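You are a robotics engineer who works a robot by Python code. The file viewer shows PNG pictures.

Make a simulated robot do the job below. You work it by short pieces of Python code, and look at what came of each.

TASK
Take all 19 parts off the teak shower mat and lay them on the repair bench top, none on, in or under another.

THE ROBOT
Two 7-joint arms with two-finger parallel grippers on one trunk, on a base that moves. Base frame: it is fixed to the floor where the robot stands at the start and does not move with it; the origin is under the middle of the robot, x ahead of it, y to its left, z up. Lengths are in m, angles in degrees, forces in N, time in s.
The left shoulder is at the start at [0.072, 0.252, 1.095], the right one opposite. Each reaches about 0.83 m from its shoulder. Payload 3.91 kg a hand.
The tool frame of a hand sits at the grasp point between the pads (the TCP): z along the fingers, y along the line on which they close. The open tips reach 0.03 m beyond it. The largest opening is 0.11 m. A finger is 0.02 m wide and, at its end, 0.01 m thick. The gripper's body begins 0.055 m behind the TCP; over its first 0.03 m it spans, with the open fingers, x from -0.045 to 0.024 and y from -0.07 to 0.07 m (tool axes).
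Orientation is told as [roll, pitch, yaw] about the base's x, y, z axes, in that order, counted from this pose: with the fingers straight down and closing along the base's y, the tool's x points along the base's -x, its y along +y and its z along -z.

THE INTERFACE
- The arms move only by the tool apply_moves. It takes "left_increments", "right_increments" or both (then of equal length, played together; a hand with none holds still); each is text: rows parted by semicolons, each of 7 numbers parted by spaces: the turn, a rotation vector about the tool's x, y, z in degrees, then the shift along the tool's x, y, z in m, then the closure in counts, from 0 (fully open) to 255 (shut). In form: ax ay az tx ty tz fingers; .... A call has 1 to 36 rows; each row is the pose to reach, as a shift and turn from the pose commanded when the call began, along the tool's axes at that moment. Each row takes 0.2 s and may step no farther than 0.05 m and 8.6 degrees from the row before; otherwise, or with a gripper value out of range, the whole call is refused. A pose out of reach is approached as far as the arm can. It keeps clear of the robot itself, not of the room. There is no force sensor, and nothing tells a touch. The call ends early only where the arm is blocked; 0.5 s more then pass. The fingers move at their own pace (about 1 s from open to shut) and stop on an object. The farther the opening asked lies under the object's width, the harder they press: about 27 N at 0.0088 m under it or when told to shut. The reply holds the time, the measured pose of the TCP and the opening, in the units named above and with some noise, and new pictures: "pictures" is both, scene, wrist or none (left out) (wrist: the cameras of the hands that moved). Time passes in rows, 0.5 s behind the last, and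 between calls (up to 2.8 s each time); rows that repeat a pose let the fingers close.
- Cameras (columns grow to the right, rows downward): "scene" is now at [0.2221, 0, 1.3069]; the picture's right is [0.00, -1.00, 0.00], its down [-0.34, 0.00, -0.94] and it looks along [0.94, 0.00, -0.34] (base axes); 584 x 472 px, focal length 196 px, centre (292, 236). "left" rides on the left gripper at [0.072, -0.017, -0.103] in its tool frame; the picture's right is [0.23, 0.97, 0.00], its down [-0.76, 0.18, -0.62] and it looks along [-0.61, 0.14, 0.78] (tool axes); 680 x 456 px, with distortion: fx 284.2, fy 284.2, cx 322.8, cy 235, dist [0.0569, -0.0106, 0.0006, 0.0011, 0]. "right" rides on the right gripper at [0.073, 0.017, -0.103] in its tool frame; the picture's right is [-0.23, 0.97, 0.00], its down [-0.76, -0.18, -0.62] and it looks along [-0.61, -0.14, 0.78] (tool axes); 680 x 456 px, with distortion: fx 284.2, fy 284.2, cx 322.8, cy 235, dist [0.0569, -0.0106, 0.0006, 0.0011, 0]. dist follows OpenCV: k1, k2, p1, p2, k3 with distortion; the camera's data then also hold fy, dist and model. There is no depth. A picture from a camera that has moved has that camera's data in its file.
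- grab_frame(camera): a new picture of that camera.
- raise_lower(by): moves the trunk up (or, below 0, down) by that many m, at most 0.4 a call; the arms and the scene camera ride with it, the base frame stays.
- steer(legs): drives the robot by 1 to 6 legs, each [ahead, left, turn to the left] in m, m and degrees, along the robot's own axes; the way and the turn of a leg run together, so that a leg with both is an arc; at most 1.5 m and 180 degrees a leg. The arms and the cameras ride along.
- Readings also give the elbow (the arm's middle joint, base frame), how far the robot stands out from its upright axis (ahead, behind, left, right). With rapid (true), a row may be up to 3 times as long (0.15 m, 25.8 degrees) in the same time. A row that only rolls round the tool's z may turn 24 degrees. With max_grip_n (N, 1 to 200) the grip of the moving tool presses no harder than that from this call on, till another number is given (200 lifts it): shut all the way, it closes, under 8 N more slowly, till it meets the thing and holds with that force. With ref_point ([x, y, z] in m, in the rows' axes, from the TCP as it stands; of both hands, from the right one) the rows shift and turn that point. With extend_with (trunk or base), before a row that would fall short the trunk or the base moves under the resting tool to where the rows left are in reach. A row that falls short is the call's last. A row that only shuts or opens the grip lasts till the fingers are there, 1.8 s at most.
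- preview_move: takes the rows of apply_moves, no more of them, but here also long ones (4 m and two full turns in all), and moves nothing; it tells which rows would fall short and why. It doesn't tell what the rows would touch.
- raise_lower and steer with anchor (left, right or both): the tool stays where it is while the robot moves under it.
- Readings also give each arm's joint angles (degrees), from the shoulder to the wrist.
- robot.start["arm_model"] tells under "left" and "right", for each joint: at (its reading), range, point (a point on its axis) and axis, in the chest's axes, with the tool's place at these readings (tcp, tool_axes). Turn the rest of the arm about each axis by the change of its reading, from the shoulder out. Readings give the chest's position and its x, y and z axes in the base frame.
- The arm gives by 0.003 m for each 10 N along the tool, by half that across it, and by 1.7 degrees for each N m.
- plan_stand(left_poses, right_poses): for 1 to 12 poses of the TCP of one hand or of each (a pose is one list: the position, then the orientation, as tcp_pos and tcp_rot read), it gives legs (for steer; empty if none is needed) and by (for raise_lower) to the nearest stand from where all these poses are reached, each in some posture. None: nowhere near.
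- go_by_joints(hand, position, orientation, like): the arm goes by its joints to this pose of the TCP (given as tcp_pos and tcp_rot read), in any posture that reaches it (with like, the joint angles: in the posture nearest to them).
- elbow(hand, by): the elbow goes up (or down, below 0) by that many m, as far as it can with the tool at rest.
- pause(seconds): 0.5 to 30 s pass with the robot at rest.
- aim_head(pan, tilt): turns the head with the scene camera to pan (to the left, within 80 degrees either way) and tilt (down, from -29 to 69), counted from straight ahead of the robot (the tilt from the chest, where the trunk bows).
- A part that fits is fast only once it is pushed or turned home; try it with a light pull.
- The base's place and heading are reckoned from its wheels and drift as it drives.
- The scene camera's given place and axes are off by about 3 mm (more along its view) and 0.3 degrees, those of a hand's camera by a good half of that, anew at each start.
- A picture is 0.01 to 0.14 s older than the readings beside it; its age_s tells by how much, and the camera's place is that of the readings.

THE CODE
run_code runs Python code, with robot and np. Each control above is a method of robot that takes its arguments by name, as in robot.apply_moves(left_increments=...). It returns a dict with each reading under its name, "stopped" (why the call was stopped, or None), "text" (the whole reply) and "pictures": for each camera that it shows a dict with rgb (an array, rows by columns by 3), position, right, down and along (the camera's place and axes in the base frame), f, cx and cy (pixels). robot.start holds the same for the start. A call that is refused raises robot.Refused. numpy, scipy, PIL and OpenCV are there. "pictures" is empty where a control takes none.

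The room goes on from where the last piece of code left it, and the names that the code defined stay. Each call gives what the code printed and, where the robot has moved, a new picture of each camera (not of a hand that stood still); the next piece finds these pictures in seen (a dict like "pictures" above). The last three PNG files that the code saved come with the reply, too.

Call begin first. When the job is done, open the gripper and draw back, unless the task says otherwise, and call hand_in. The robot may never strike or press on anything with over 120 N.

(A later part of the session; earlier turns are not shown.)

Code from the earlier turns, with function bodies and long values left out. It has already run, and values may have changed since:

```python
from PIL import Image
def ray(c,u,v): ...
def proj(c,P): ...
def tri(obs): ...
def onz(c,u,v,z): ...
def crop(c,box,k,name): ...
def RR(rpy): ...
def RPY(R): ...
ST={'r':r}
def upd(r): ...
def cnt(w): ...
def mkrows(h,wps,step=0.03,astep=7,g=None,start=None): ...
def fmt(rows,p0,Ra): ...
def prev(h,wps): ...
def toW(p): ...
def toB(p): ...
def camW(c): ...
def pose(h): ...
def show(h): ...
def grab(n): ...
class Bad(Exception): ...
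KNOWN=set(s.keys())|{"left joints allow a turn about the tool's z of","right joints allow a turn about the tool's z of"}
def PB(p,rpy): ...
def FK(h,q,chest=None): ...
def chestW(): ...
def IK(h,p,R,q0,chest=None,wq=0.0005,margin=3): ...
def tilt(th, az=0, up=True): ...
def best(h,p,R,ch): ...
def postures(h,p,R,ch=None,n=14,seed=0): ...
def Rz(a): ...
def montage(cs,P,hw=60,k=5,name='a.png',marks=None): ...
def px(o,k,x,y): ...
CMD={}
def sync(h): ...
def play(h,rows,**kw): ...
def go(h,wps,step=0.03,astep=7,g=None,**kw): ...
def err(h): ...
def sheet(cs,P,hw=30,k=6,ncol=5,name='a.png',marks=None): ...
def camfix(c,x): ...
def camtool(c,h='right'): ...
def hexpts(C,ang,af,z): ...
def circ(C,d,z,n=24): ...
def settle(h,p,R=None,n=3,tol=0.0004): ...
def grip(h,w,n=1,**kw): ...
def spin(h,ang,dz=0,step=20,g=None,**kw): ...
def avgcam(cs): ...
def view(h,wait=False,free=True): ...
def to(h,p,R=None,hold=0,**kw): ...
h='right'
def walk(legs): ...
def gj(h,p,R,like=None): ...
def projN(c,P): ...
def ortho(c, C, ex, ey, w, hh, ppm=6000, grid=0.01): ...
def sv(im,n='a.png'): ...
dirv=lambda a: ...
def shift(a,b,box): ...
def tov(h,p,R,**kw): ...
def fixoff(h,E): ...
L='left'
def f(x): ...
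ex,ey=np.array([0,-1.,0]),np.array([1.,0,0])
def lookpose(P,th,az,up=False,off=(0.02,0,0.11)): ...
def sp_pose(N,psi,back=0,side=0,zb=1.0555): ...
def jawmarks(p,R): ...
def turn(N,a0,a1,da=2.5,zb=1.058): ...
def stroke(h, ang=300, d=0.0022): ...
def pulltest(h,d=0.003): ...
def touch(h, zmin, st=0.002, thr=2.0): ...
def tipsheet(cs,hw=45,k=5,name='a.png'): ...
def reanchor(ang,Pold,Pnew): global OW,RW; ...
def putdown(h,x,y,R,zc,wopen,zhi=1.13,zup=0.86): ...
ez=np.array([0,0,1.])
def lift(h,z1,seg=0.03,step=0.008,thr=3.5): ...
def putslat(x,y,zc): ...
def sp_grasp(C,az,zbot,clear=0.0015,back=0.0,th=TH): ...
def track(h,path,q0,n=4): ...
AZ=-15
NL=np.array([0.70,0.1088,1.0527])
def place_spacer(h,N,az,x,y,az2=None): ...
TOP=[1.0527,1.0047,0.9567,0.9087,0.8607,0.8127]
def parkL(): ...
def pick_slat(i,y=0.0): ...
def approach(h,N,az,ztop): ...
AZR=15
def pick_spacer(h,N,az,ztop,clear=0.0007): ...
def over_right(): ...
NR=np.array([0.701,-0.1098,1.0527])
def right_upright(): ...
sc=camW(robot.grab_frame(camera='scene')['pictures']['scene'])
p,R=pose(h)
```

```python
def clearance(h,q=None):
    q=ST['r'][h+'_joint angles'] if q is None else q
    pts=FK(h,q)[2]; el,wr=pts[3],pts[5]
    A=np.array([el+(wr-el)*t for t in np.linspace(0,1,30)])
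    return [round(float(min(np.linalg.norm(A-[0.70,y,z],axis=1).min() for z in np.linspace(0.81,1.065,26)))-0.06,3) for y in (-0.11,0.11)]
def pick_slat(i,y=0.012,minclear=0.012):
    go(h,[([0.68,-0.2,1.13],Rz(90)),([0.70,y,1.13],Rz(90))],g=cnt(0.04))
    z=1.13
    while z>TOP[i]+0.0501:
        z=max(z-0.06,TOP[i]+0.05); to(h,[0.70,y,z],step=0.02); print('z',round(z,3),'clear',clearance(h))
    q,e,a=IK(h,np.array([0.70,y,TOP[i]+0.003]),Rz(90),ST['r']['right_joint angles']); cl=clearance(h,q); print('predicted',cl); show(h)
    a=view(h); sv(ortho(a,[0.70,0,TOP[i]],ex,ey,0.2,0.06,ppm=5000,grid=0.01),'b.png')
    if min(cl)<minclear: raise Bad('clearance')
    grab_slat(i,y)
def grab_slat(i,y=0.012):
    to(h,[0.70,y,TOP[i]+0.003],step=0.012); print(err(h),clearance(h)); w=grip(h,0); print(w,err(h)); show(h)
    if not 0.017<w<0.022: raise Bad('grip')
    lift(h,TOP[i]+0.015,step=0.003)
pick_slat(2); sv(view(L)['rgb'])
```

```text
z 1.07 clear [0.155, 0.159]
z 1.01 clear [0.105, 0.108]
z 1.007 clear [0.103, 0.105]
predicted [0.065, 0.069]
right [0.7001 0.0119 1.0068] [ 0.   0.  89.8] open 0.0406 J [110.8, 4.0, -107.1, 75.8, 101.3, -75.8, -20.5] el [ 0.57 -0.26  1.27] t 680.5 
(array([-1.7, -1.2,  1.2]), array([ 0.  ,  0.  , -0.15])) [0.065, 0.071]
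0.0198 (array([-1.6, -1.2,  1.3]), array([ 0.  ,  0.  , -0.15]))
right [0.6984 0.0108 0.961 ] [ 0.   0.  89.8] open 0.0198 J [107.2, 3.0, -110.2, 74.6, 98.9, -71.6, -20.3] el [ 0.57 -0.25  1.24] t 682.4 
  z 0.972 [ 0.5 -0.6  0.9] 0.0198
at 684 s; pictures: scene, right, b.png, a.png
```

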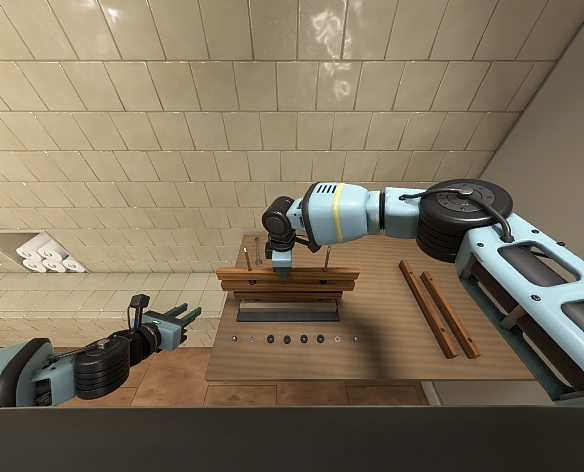

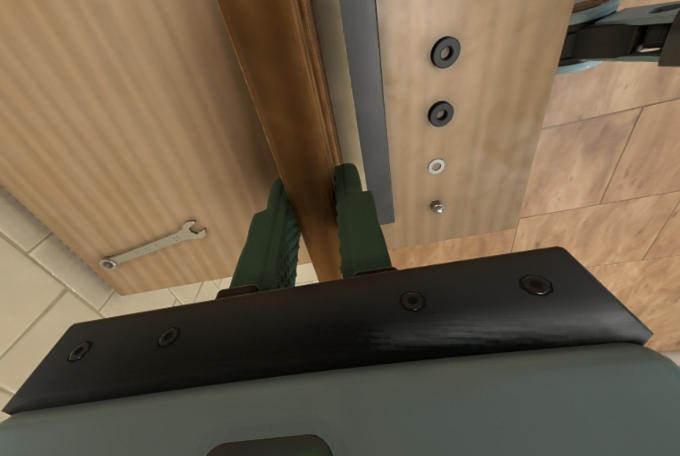

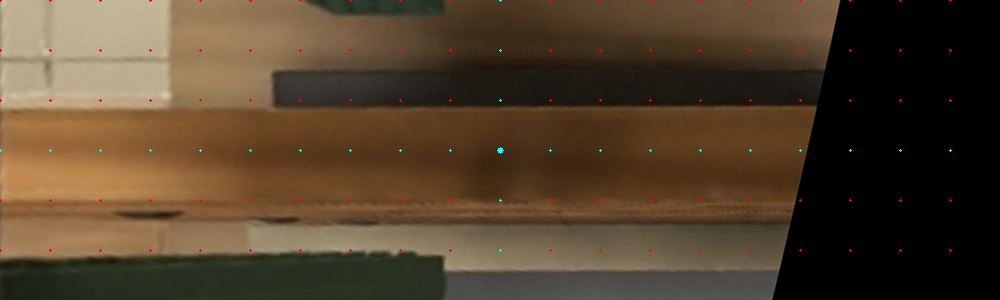

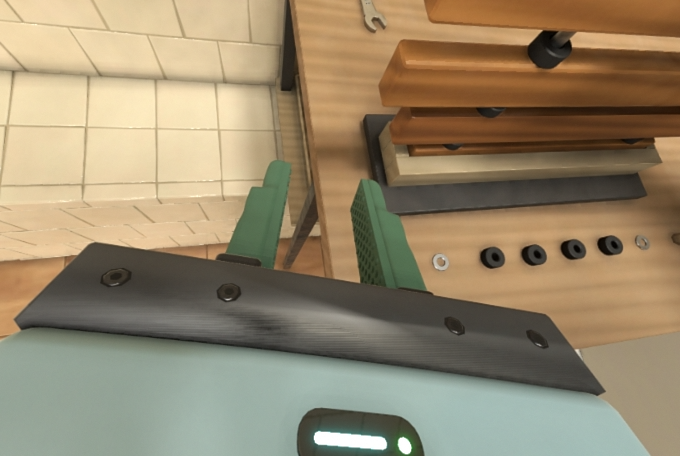

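```python
lift(h,1.135,step=0.01,seg=0.04)
print(prev(h,[([0.71,-0.41,1.135],Rz(90)),([0.75,-0.44,1.08],Rz(0)),([0.75,-0.42,0.795],Rz(0))]))
go(h,[([0.71,-0.41,1.135],Rz(90))],step=0.025); putslat(0.75,-0.42,0.801)
```

```text
z 1.012 [-0.4 -0.1  1.1] 0.0198
  z 1.052 [ 0.6 -1.   0.3] 0.0198
  z 1.092 [-0.2 -0.6  0.5] 0.0198
  z 1.132 [ 0.1 -0.7  0.8] 0.0198
  z 1.135 [0.6 0.1 0.1] 0.0198
every row is in reach
right [ 0.7492 -0.4211  0.8303] [ 0.3 -0.2  0. ] open 0.0198 J [93.7, 43.8, -115.0, 62.7, 99.1, -58.2, 17.9] el [ 0.49 -0.48  1.18] t 699.8 
touch [(np.float64(0.805), np.float64(-1.1)), (np.float64(0.803), np.float64(0.1)), (np.float64(0.801), np.float64(0.3)), (np.float64(0.799), np.float64(2.3))]
touch z 0.8013
right [ 0.7486 -0.4204  0.8713] [ 0.2 -0.1 -0.1] open 0.0354 J [98.8, 46.9, -115.1, 68.3, 98.2, -62.0, 20.2] el [ 0.48 -0.49  1.2 ] t 706.2
at 706 s; pictures: scene, right
```

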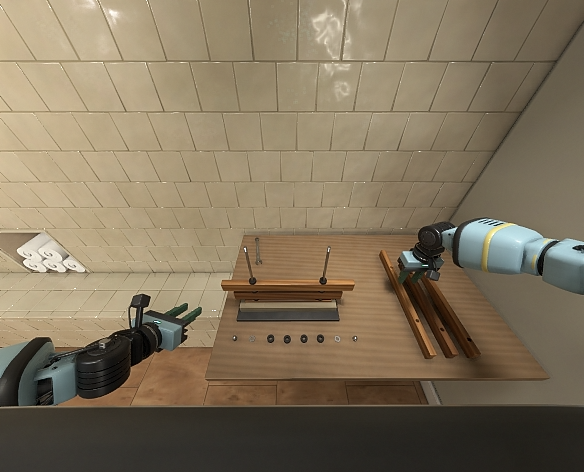

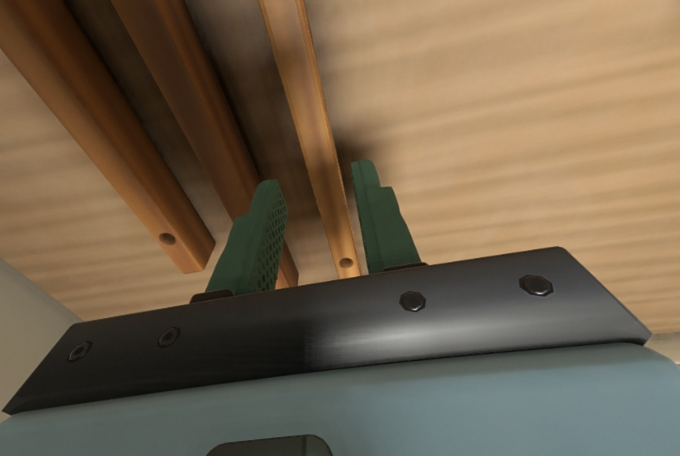

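```python
go(h,[([0.70,-0.40,1.0],None),([0.66,-0.36,1.1],Rz(90))])
for az2 in (-15,-30):
  for y in (0.03,0.14):
    print(az2,y,prev(L,[sp_grasp([0.62,0.1],AZ,0.9),sp_grasp([0.62,0.055],AZ,0.93),sp_grasp([0.53,y],az2,0.84),sp_grasp([0.53,y],az2,0.754)]))
approach(L,NL,AZ,TOP[3]); pick_spacer(L,NL,AZ,TOP[3])
```

```text
-15 0.03 every row is in reach
-15 0.14 every row is in reach
-30 0.03 every row is in reach
-30 0.14 every row is in reach
(array([ 0.3, -0.4,  1.8]), array([-0.17,  0.25, -0.28]))
(array([-0.4, -0.7,  0.5]), array([-0.23,  0.27, -0.36]))
touch [(np.float64(0.9387), np.float64(2.0)), (np.float64(0.9367), np.float64(0.5)), (np.float64(0.9347), np.float64(0.3)), (np.float64(0.9327), np.float64(1.1)), (np.float64(0.9307), np.float64(2.9))]
slat top by touch 0.9086
grip 0.0217 (array([ 0.9, -1. , -0.2]), array([-0.09,  0.33, -0.1 ]))
  z 0.946 [-1.4 -1.1  0.9] 0.0217
at 719 s; pictures: scene, right, left, b.png, a.png
```

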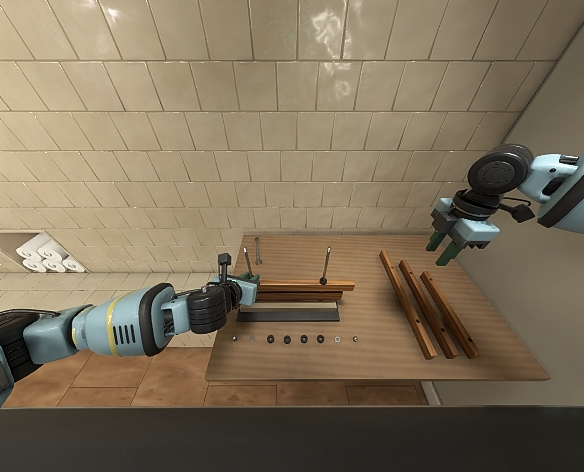

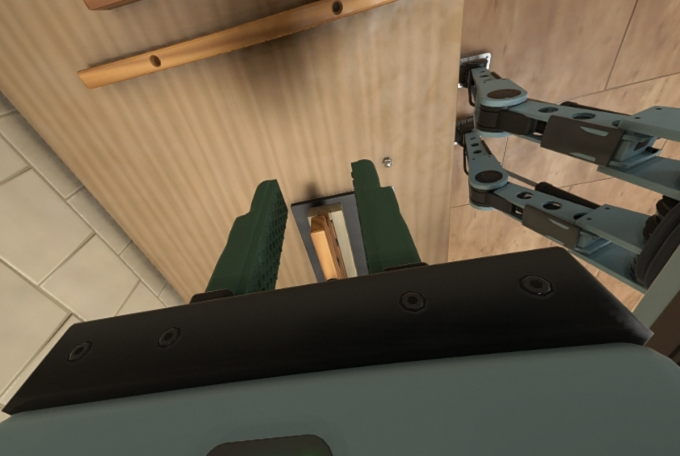

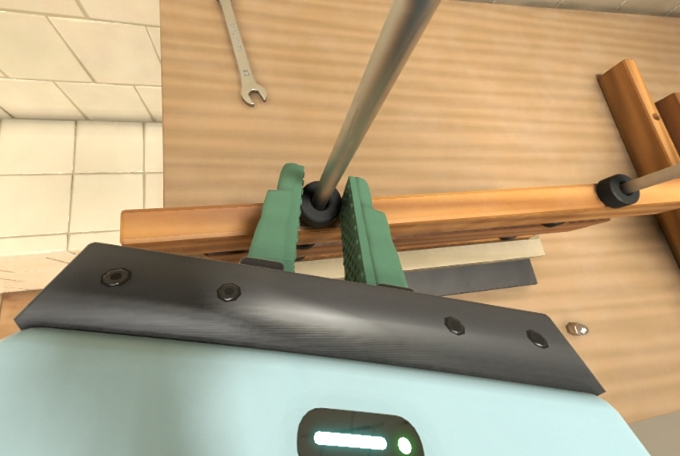

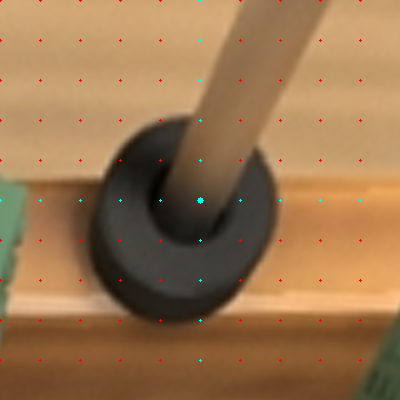

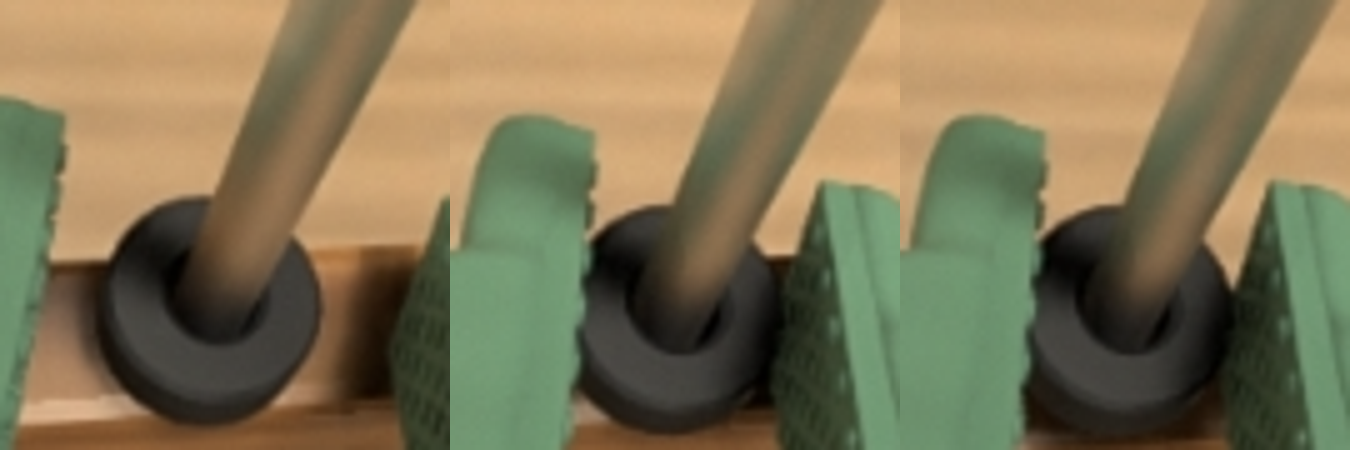

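```python
touch.__defaults__=(0.002,3.2)
NL=np.array([0.70,0.110,1.0527])
place_spacer(L,NL,AZ,0.532,0.03); sv(np.array(Image.open('a.png')),'c.png'); parkL()
a=over_right(); pick_spacer(h,NR,AZR,TOP[3])
```

```text
z 0.996 [-1.  -0.   0.7] 0.0217
  z 1.046 [ 0.1 -0.   1.7] 0.0217
  z 1.096 [-0.6 -0.6  2.3] 0.0217
  z 1.105 [-1.  -0.   1.8] 0.0217
left [0.5138 0.0328 0.8132] [  0.5  54.8 165.2] open 0.0217 J [52.8, 28.0, -107.8, 119.5, -25.6, -84.1, -84.4] el [0.42 0.37 0.99] t 728.1 
touch [(np.float64(0.7905), np.float64(2.9)), (np.float64(0.7885), np.float64(1.9)), (np.float64(0.7865), np.float64(1.4)), (np.float64(0.7845), np.float64(2.1)), (np.float64(0.7825), np.float64(2.3)), (np.float64(0.7805), np.float64(4.2))]
touch corner z 0.7597 held 0.0217 0.0217
left [0.5905 0.274  0.9184] [  0.4  54.9 165.2] open 0.0336 J [69.9, 77.0, -102.2, 134.6, -14.0, -45.9, -88.3] el [0.32 0.56 1.17] t 737.3 
right [ 0.6848 -0.1144  1.1131] [  -0.1   54.9 -165.4] open 0.0398 J [111.3, 40.5, -100.9, 131.4, 34.8, -73.7, -91.2] el [ 0.51 -0.46  1.27] t 743.1 
(array([ 0.3, -0.1,  1.6]), array([ 0.03,  0.11, -0.27]))
(array([ 0.6, -0.5,  0. ]), array([ 0.  ,  0.  , -0.05]))
touch [(np.float64(0.9387), np.float64(0.4)), (np.float64(0.9367), np.float64(-0.4)), (np.float64(0.9347), np.float64(1.8))]
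slat top by touch 0.9115
grip 0.0217 (array([-0.1, -0.2,  0. ]), array([0.06, 0.01, 0.03]))
  z 0.949 [-0.  -0.4  0.4] 0.0217
at 750 s; pictures: scene, right, left, c.png, a.png
```

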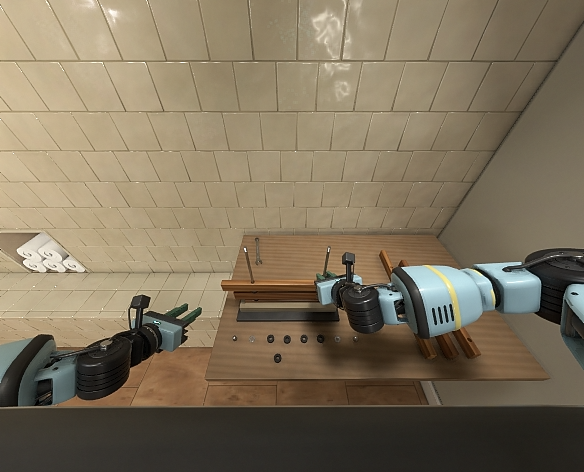

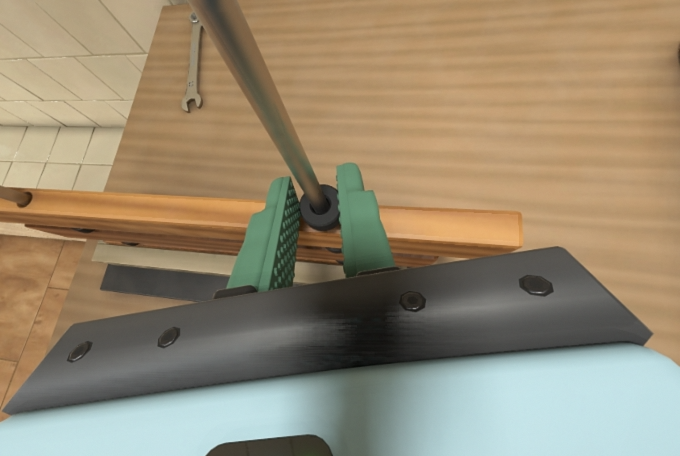

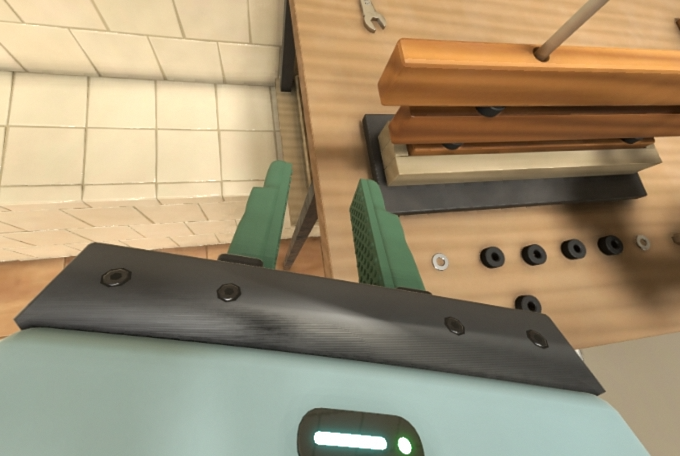

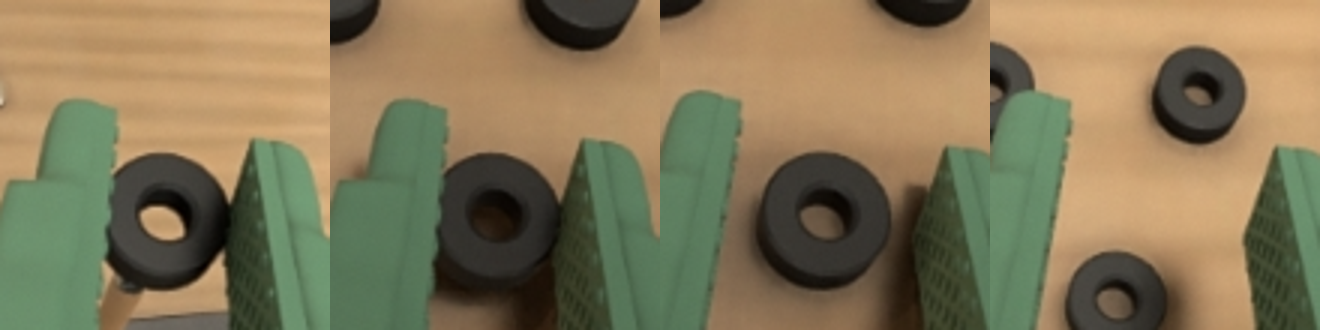

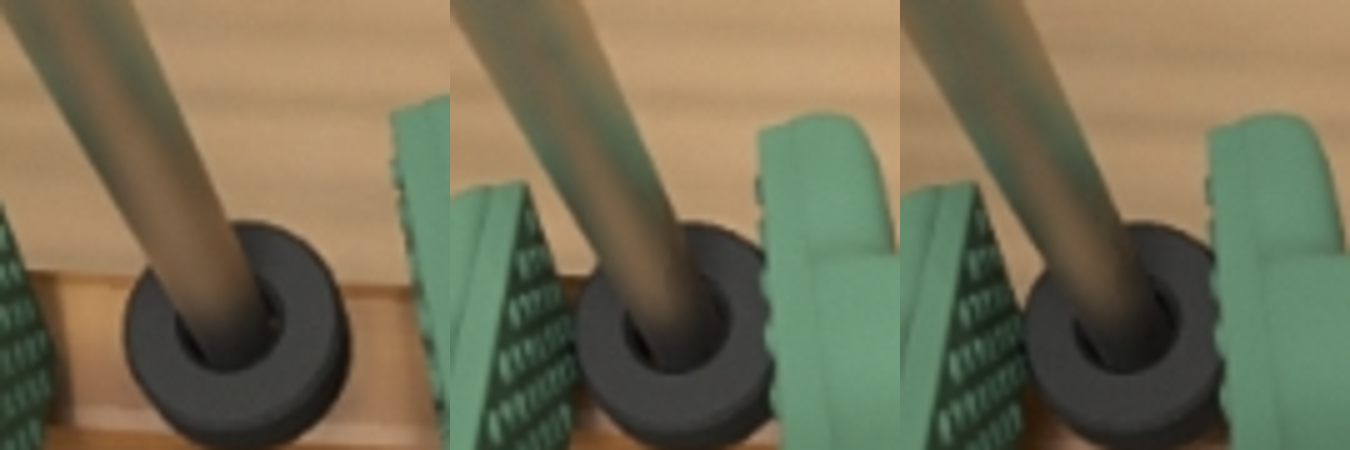

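```python
to(h,*sp_grasp(NR,AZR,0.9122,clear=0),step=0.004); grip(h,0.034)
def pick_spacer(h,N,az,ztop,clear=0.0008):
    to(h,*sp_grasp(N,az,ztop+0.007,clear=0),step=0.015,g=cnt(0.038)); print(err(h))
    to(h,*sp_grasp(N,az,ztop,clear=clear),step=0.004); a=view(h); print(err(h))
    w=grip(h,0); b=view(h,free=False); print('grip',w,err(h))
    if not 0.019<w<0.024: tipsheet([a,b]); raise Bad('grip')
    lift(h,CMD[h][0][2]+0.012,step=0.003); c=view(h); tipsheet([a,b,c])
pick_spacer(h,NR,AZR,TOP[3]); sv(np.array(Image.open('a.png')),'c.png')
CMD[L]=(CMD[L][0]+[0,0,0.0012],CMD[L][1])
place_spacer(h,NR,AZR,0.532,-0.03); right_upright()
```

```text
(array([0.6, 0.6, 0.5]), array([-0.03,  0.1 , -0.05]))
(array([ 0.4, -1.1,  0.1]), array([ 0.  ,  0.  , -0.05]))
grip 0.0215 (array([ 0.4, -1.1,  0.1]), array([ 0.  ,  0.  , -0.05]))
  z 0.946 [-0.3  1.1  0.8] 0.0215
  z 0.996 [ 0.4 -1.1 -0.1] 0.0215
  z 1.046 [-0.1 -0.2  1.2] 0.0215
  z 1.096 [-0.6 -0.2  0.2] 0.0215
  z 1.105 [-0.   0.2  1.4] 0.0215
right [ 0.5161 -0.0349  0.8105] [   0.    55.  -165.1] open 0.0215 J [70.7, 14.6, -127.0, 116.4, -13.4, -92.8, -65.1] el [ 0.5  -0.32  1.04] t 763.5 
touch [(np.float64(0.7905), np.float64(2.3))]
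touch corner z 0.7678 held 0.0215 0.0215
right [ 0.6598 -0.2811  1.131 ] [ 0.  -0.1 89.6] open 0.0346 J [135.0, 49.6, -115.9, 106.0, 108.7, -83.7, -38.7] el [ 0.44 -0.5   1.35] t 774.3
at 774 s; pictures: scene, right, c.png, a.png
```

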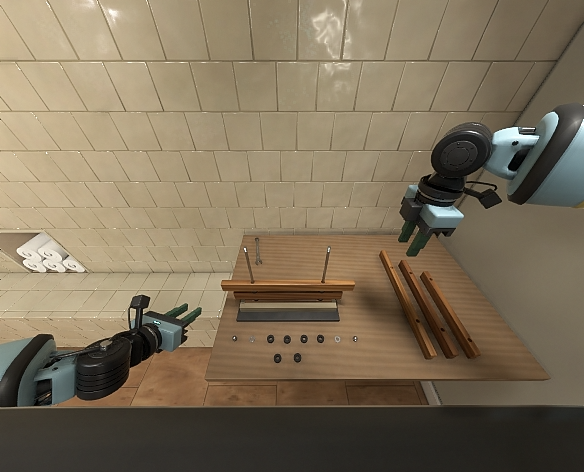

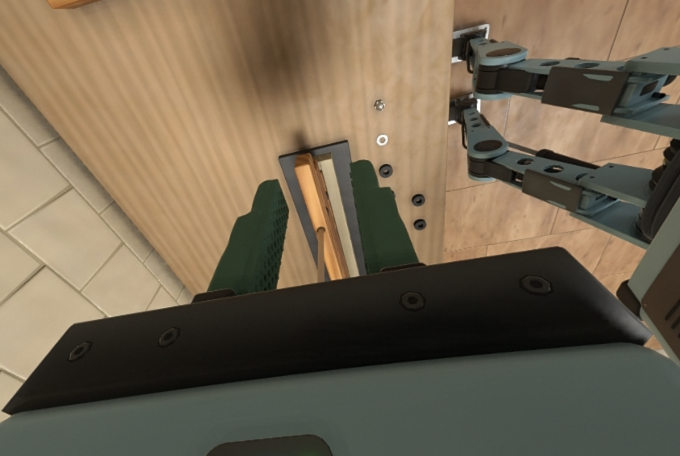

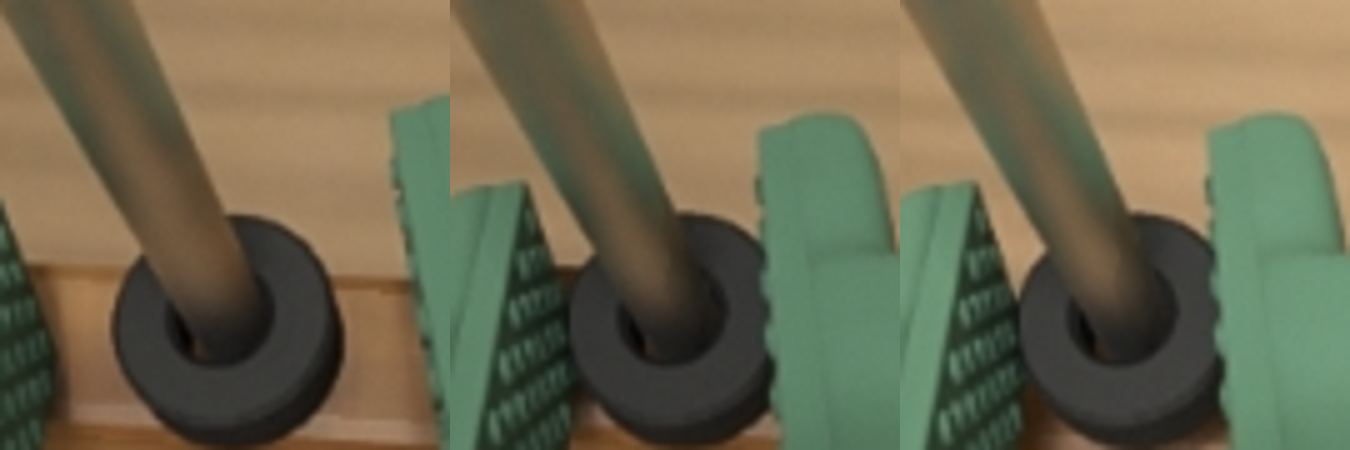

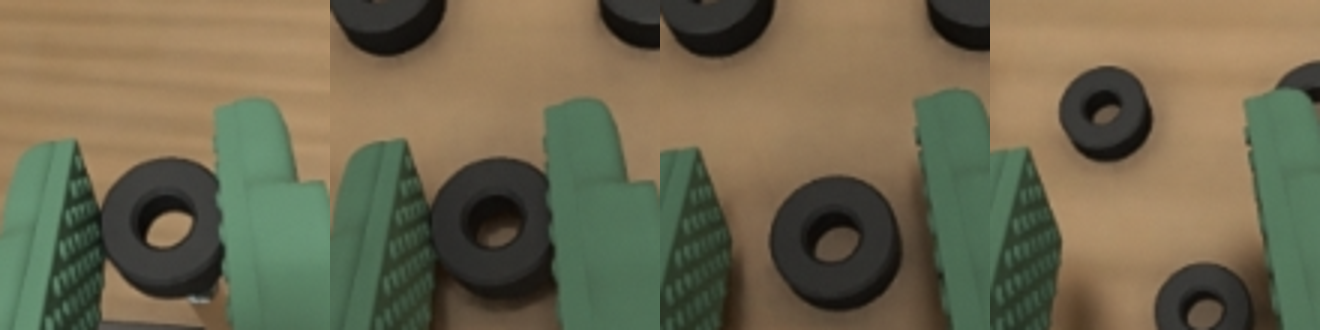

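```python
def touch(h,zmin,st=0.0015):
    zs=[];n=0
    while CMD[h][0][2]>zmin:
        z0=pose(h)[0][2]
        to(h,CMD[h][0]-[0,0,st],step=0.004); e=err(h)[0][2]; zs.append((float(round(CMD[h][0][2],4)),float(e)))
        n=n+1 if abs(pose(h)[0][2]-z0)<0.0004 else 0
        if (n>=2 and e>2.0) or e>4.5: break
    print('touch',zs); return pose(h)[0][2]
pick_slat(3); sv(view(L)['rgb'])
```

```text
z 1.07 clear [0.162, 0.16]
z 1.01 clear [0.112, 0.108]
z 0.959 clear [0.072, 0.071]
predicted [0.038, 0.045]
right [0.7002 0.0111 0.9599] [ 0.  -0.1 89.6] open 0.0409 J [111.6, 1.0, -117.2, 74.3, 105.9, -66.6, -21.5] el [ 0.57 -0.24  1.26] t 780.4 
(array([2.1, 0.2, 1.2]), array([ 0.1 , -0.  , -0.35])) [0.04, 0.045]
0.0198 (array([1.8, 0.3, 1.2]), array([-0.1 ,  0.  , -0.15]))
right [0.7018 0.0123 0.9129] [ 0.   0.1 89.9] open 0.0198 J [106.7, -0.9, -119.7, 70.8, 103.7, -63.3, -22.1] el [ 0.57 -0.23  1.23] t 782.4 
  z 0.924 [-0.   0.8  0. ] 0.0198
at 784 s; pictures: scene, right, b.png, a.png
```

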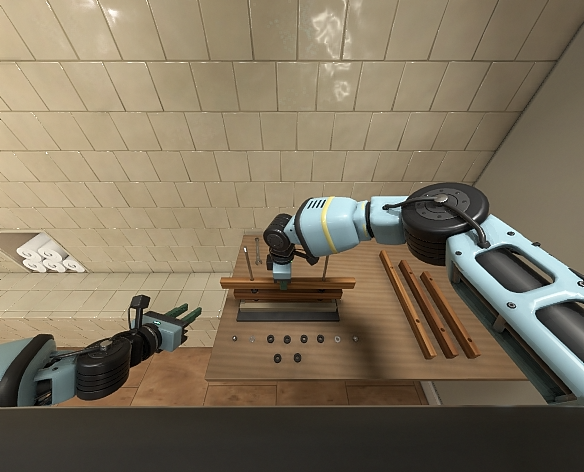

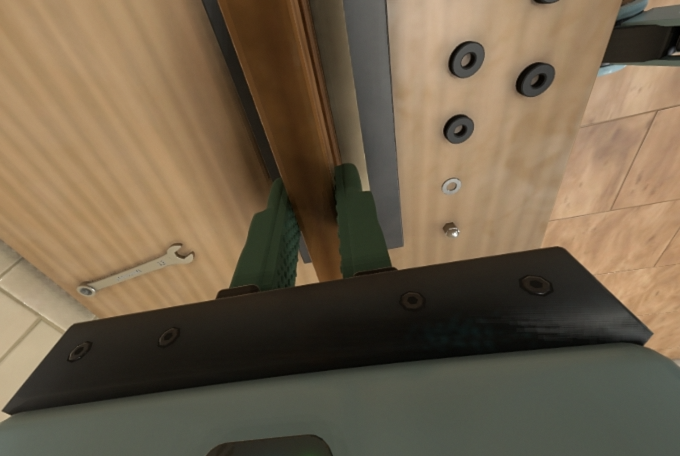

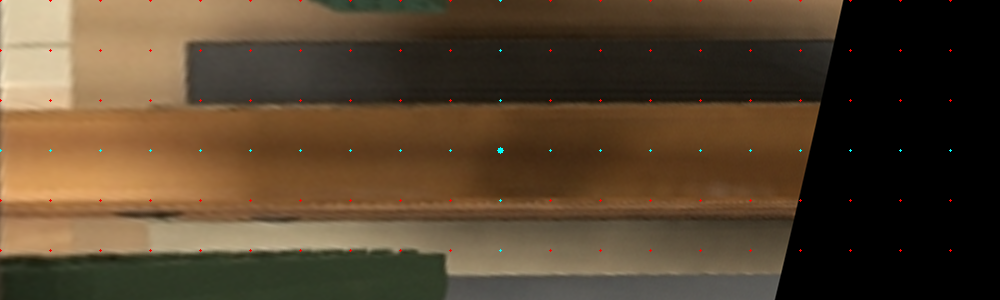

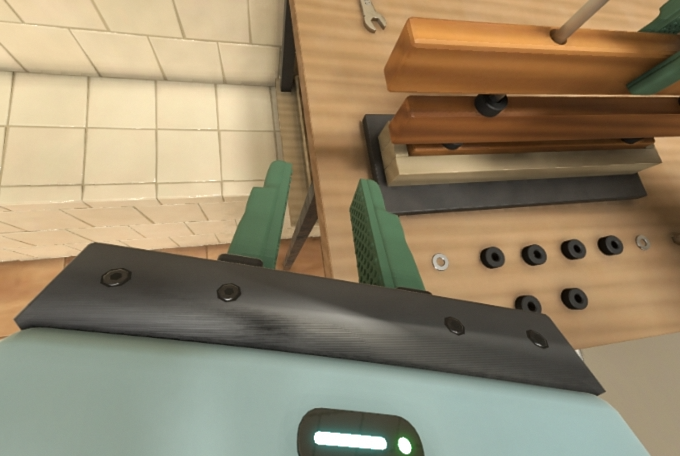

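```python
lift(h,1.135,step=0.01,seg=0.045)
go(h,[([0.71,-0.41,1.135],Rz(90))],step=0.025); putslat(0.75,-0.355,0.801)
go(h,[([0.70,-0.37,1.0],None),([0.66,-0.36,1.1],Rz(90))])
```

```text
z 0.969 [ 0.2  0.2 -0.3] 0.0198
  z 1.014 [-0.3 -0.1  0.7] 0.0198
  z 1.059 [0.9 0.6 1.5] 0.0198
  z 1.104 [-0.7  0.   0.5] 0.0198
  z 1.135 [ 0.3 -1.1  0.2] 0.0198
right [ 0.7503 -0.3545  0.8304] [0.1 0.  0.1] open 0.0198 J [99.1, 38.3, -122.9, 68.9, 100.3, -55.2, 28.5] el [ 0.51 -0.45  1.19] t 800.7 
touch [(0.8055, 0.6), (0.804, -0.4), (0.8025, 0.4), (0.801, 1.4), (0.7995, 2.9), (0.798, 4.4)]
touch z 0.8024
right [ 0.7494 -0.3532  0.8713] [ 0.1  0.  -0.1] open 0.036 J [103.9, 40.4, -123.3, 73.4, 100.6, -58.4, 30.1] el [ 0.5  -0.46  1.22] t 807.9
at 812 s; pictures: scene, right
```

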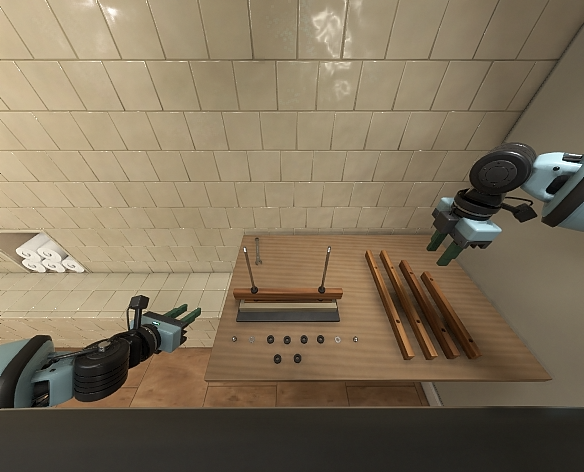

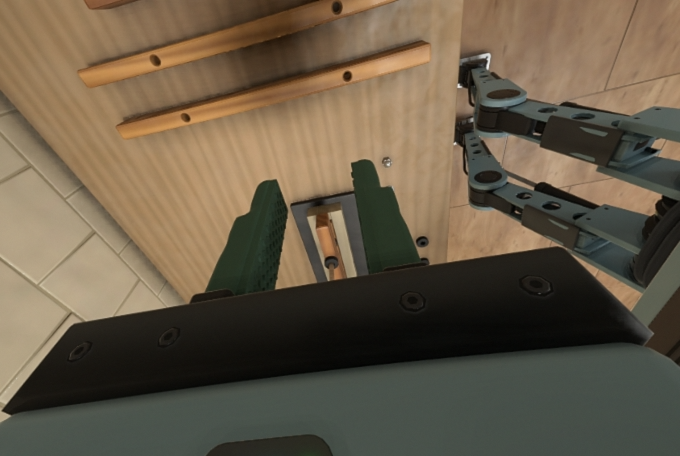

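```python
approach(L,NL,AZ,TOP[4]); pick_spacer(L,NL,AZ,TOP[4])
```

```text
(array([ 0.2, -0.4,  0.5]), array([-0.09,  0.13,  0.09]))
(array([-1.2, -0.7,  0.5]), array([-0.25, -0.04, -0.18]))
(array([-0.9, -0. , -1. ]), array([-0.14,  0.14, -0.1 ]))
grip 0.0218 (array([-1.,  0., -1.]), array([-0.14,  0.14, -0.1 ]))
  z 0.898 [-1.5 -0.7  1.8] 0.0218
at 819 s; pictures: scene, left, b.png, a.png
```

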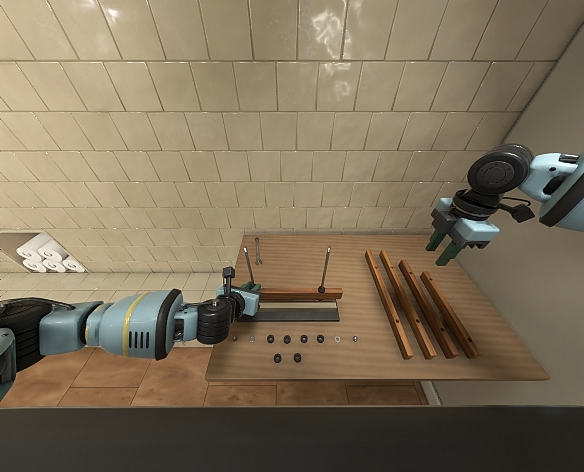

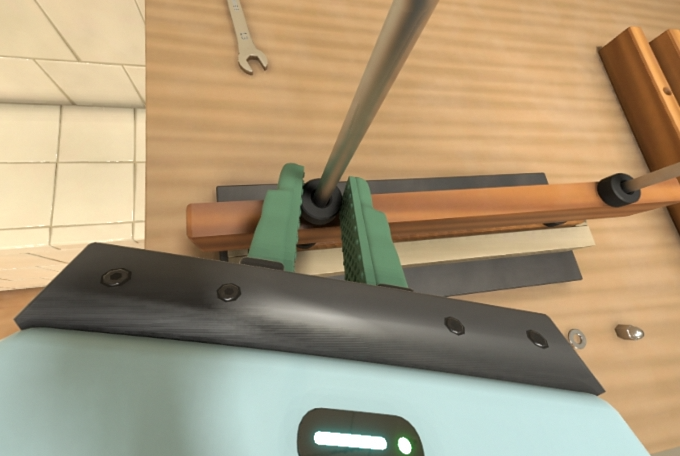

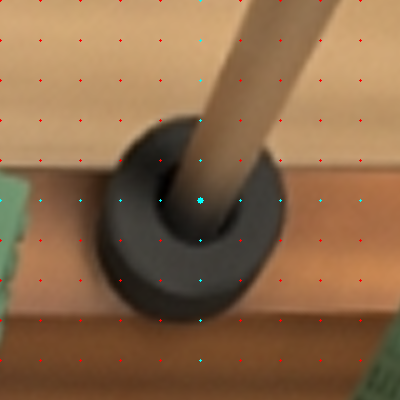

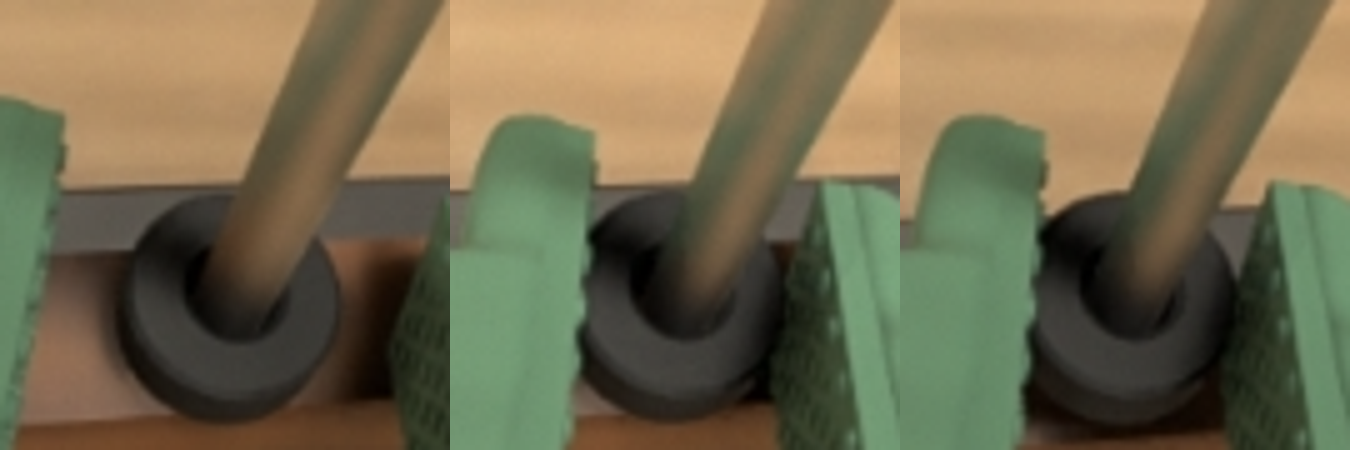

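```python
place_spacer(L,NL,AZ,0.532,0.087); sv(np.array(Image.open('a.png')),'c.png'); parkL()
a=over_right(); pick_spacer(h,NR,AZR,TOP[4],clear=0.0003)
```

```text
z 0.948 [-2.9 -0.6  1.7] 0.0218
  z 0.998 [-1.  -0.2  1. ] 0.0218
  z 1.048 [-1.7  0.2 -0.5] 0.0218
  z 1.098 [-0.7 -1.   0.1] 0.0218
  z 1.105 [-0.9 -1.6  1.6] 0.0218
left [0.5148 0.0911 0.8127] [  0.3  54.9 165.2] open 0.0218 J [62.7, 34.8, -120.1, 123.6, -26.3, -83.1, -74.2] el [0.44 0.41 1.04] t 829.3 
touch [(0.791, 1.0), (0.7895, 0.8), (0.788, 0.9), (0.7865, 1.2), (0.785, -0.1), (0.7835, 1.1), (0.782, 2.5)]
touch corner z 0.7595 held 0.0218 0.0219
left [0.5932 0.2727 0.9182] [  0.3  54.9 165.2] open 0.0334 J [83.6, 75.5, -116.9, 134.4, -15.7, -46.9, -83.7] el [0.33 0.56 1.18] t 838.8 
right [ 0.6845 -0.1129  1.1138] [  -0.2   55.  -165. ] open 0.0397 J [114.2, 40.1, -104.2, 131.3, 34.9, -71.7, -89.3] el [ 0.51 -0.46  1.28] t 844.7 
(array([0.1, 1.3, 2.3]), array([0.11, 0.03, 0.11]))
(array([ 1.1, -1.3,  0.4]), array([ 0.19, -0.05,  0.1 ]))
(array([-0.2,  0. ,  0.8]), array([ 0.19, -0.05,  0.1 ]))
grip 0.0217 (array([-0.1,  0.1,  0.7]), array([ 0.19, -0.05,  0.1 ]))
  z 0.898 [0.5 0.1 1.6] 0.0217
at 851 s; pictures: scene, right, left, c.png, a.png
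```

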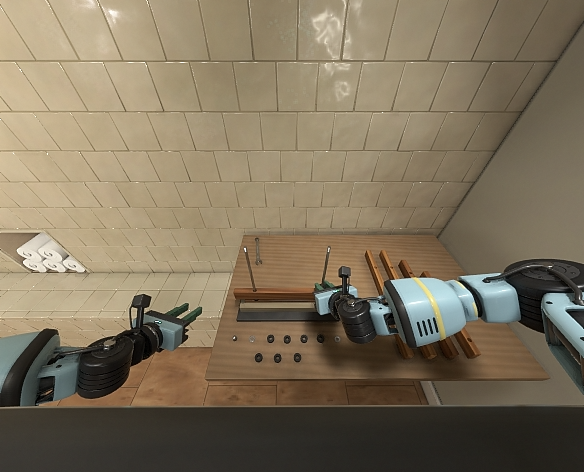

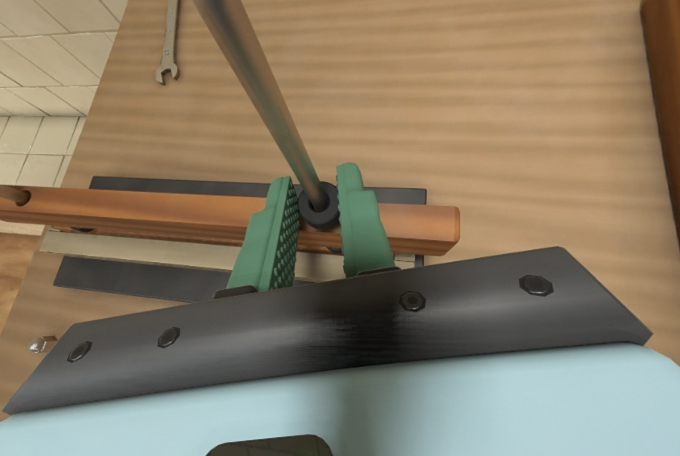

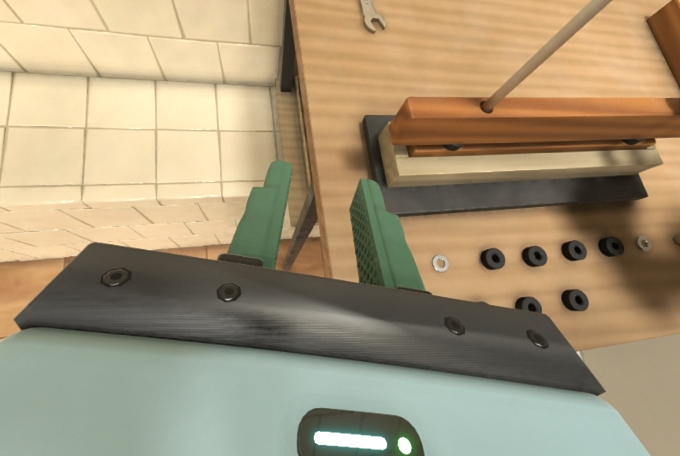

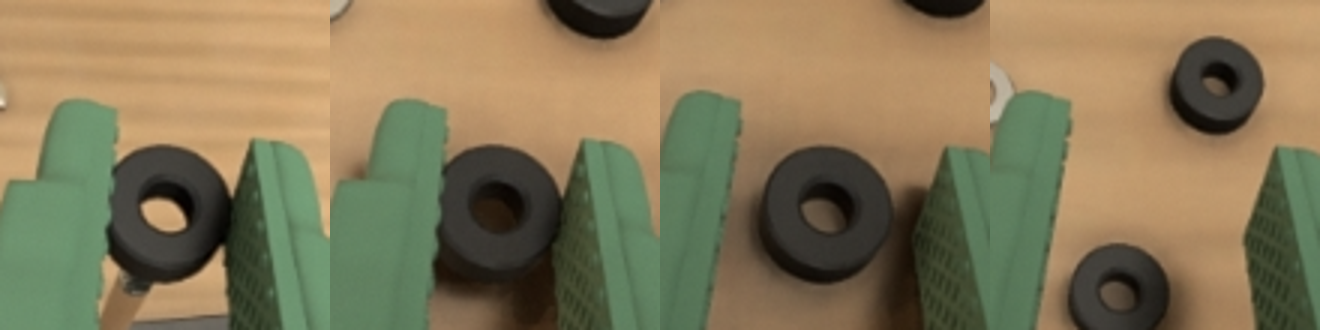

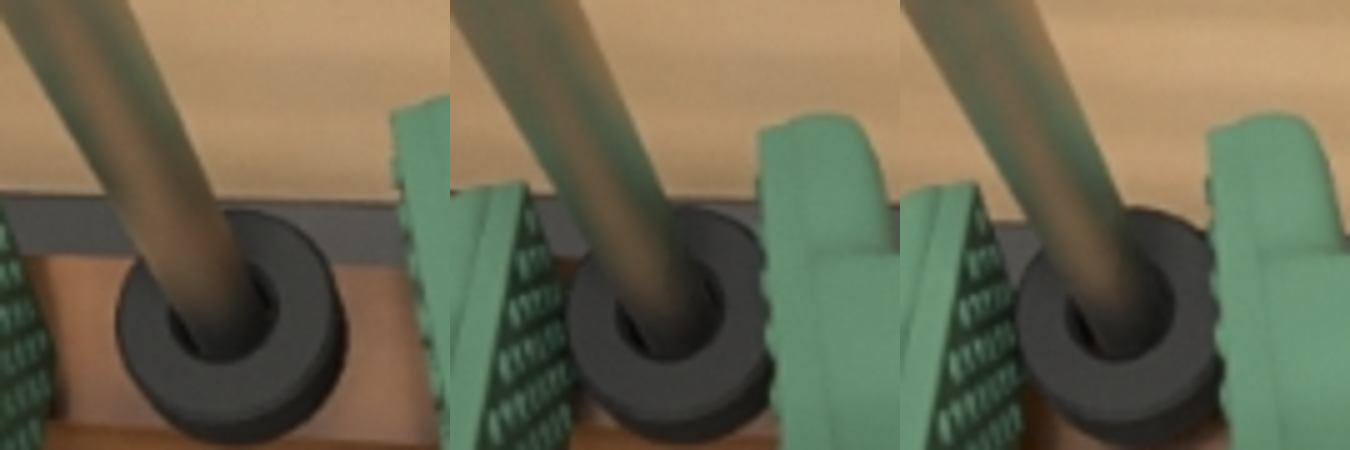

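```python
place_spacer(h,NR,AZR,0.532,-0.087); right_upright()
y=0.014
go(h,[([0.68,-0.2,1.13],Rz(90)),([0.70,y,1.13],Rz(90))],g=cnt(0.04))
for z in (1.05,0.97,0.915):
    to(h,[0.70,y,z],step=0.02); print(z,clearance(h))
show(h); q,e,a=IK(h,np.array([0.70,y,TOP[4]+0.003]),Rz(90),ST['r']['right_joint angles']); print(clearance(h,q))
```

```text
z 0.948 [-0.5 -0.3  0.9] 0.0217
  z 0.998 [-1.3 -0.8  1.2] 0.0217
  z 1.048 [-0.7  1.   0.8] 0.0217
  z 1.098 [ 0.1 -0.6  0.6] 0.0217
  z 1.105 [-0.1 -0.1  0.9] 0.0217
right [ 0.5169 -0.0917  0.8122] [  -0.2   55.2 -165. ] open 0.0217 J [68.5, 26.9, -126.1, 121.8, -21.4, -88.4, -68.4] el [ 0.48 -0.39  1.04] t 860.6 
touch [(0.791, 1.9), (0.7895, 1.8), (0.788, 0.8), (0.7865, 0.8), (0.785, 1.8), (0.7835, 2.1), (0.782, 3.6), (0.7805, 5.0)]
touch corner z 0.7605 held 0.0217 0.0217
right [ 0.66   -0.2796  1.1301] [ 0.  -0.1 89.7] open 0.0346 J [130.4, 50.5, -110.8, 105.7, 106.6, -86.1, -38.1] el [ 0.45 -0.5   1.34] t 874.7 
1.05 [0.145, 0.142]
0.97 [0.079, 0.076]
0.915 [0.038, 0.046]
right [0.7009 0.0144 0.9162] [ 0.  -0.1 89.7] open 0.0405 J [105.3, 0.0, -116.7, 70.7, 101.1, -65.4, -21.7] el [ 0.57 -0.24  1.23] t 880.8 
[0.012, 0.036]
at 881 s; pictures: scene, right, a.png
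```

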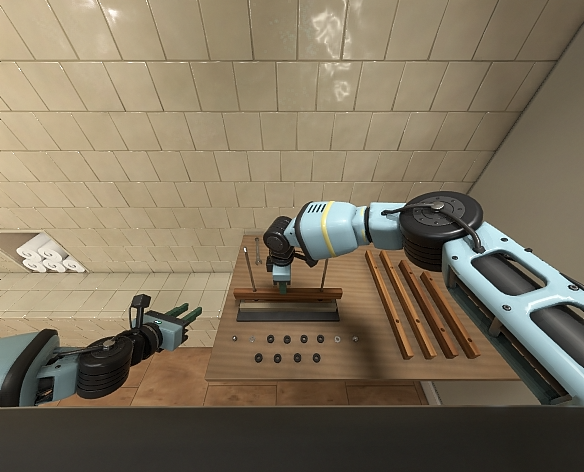

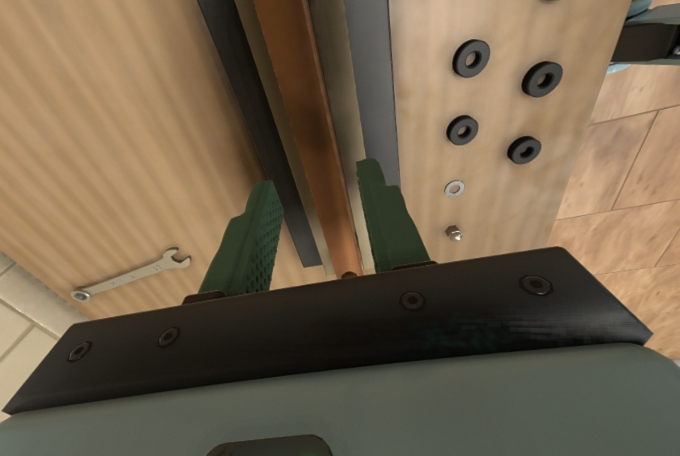

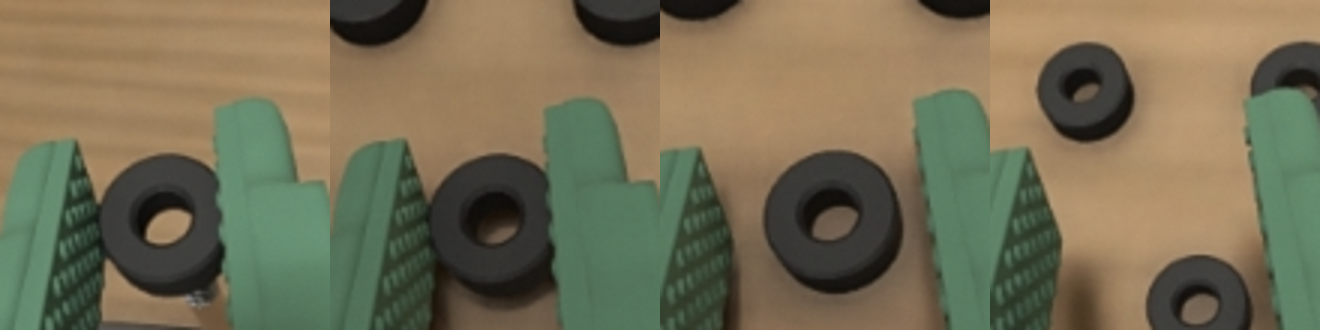

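```python
r=upd(robot.elbow(hand='right',by=0.035)); print([l for l in r['text'].split('\n') if l.split(':')[0] not in KNOWN]); show(h); print(err(h),clearance(h))
y=0.02
q,e,a=IK(h,np.array([0.70,y,TOP[4]+0.009]),Rz(90),ST['r']['right_joint angles']); print(q.round(0),clearance(h,q))
print(prev(h,[([0.70,y,TOP[4]+0.009],Rz(90)),([0.70,y,1.14],Rz(90)),([0.71,-0.41,1.14],Rz(90)),([0.73,-0.44,1.08],Rz(0)),([0.73,-0.29,0.95],Rz(0)),([0.73,-0.29,0.8],Rz(0))]))
```

```text
[]
right [0.7006 0.0149 0.9166] [ 0.  -0.1 89.7] open 0.0405 J [111.9, -4.3, -128.3, 70.6, 113.9, -57.3, -24.6] el [ 0.56 -0.21  1.26] t 881.7 
(array([0.6, 0.9, 1.6]), array([ 0.1 , -0.  , -0.25])) [0.049, 0.046]
[ 106.   -7. -130.   65.  112.  -55.  -26.] [0.028, 0.03]
every row is in reach
at 882 s; pictures: scene
```

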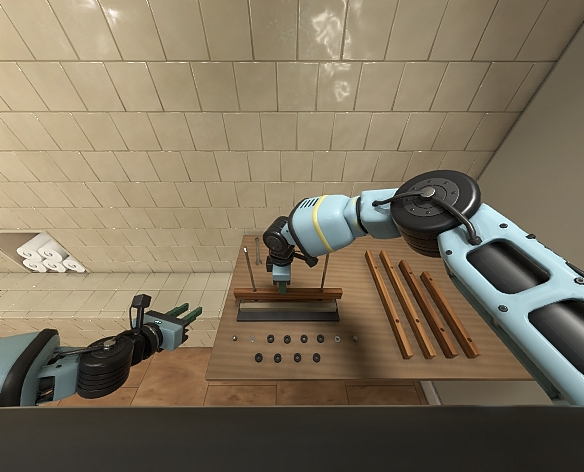

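```python
y=0.018
to(h,[0.70,y,0.89],step=0.01); print(clearance(h))
to(h,[0.70,y,TOP[4]+0.007],step=0.008); print(err(h),clearance(h)); w=grip(h,0); print(w,err(h)); show(h)
assert 0.017<w<0.022
lift(h,TOP[4]+0.02,step=0.003); sv(view(L)['rgb'])
```

```text
[0.034, 0.035]
(array([0.2, 0.7, 1.1]), array([ 0.1 , -0.  , -0.25])) [0.022, 0.032]
0.0197 (array([0.7, 1.8, 2.4]), array([ 0.  ,  0.3 , -0.25]))
right [0.7007 0.0198 0.8701] [ 0.3  0.  89.7] open 0.0197 J [103.0, -4.8, -125.0, 64.8, 106.2, -58.5, -24.6] el [ 0.57 -0.21  1.21] t 884.8 
  z 0.881 [ 0.6 -0.6  1.6] 0.0197
at 886 s; pictures: scene, right, a.png
```

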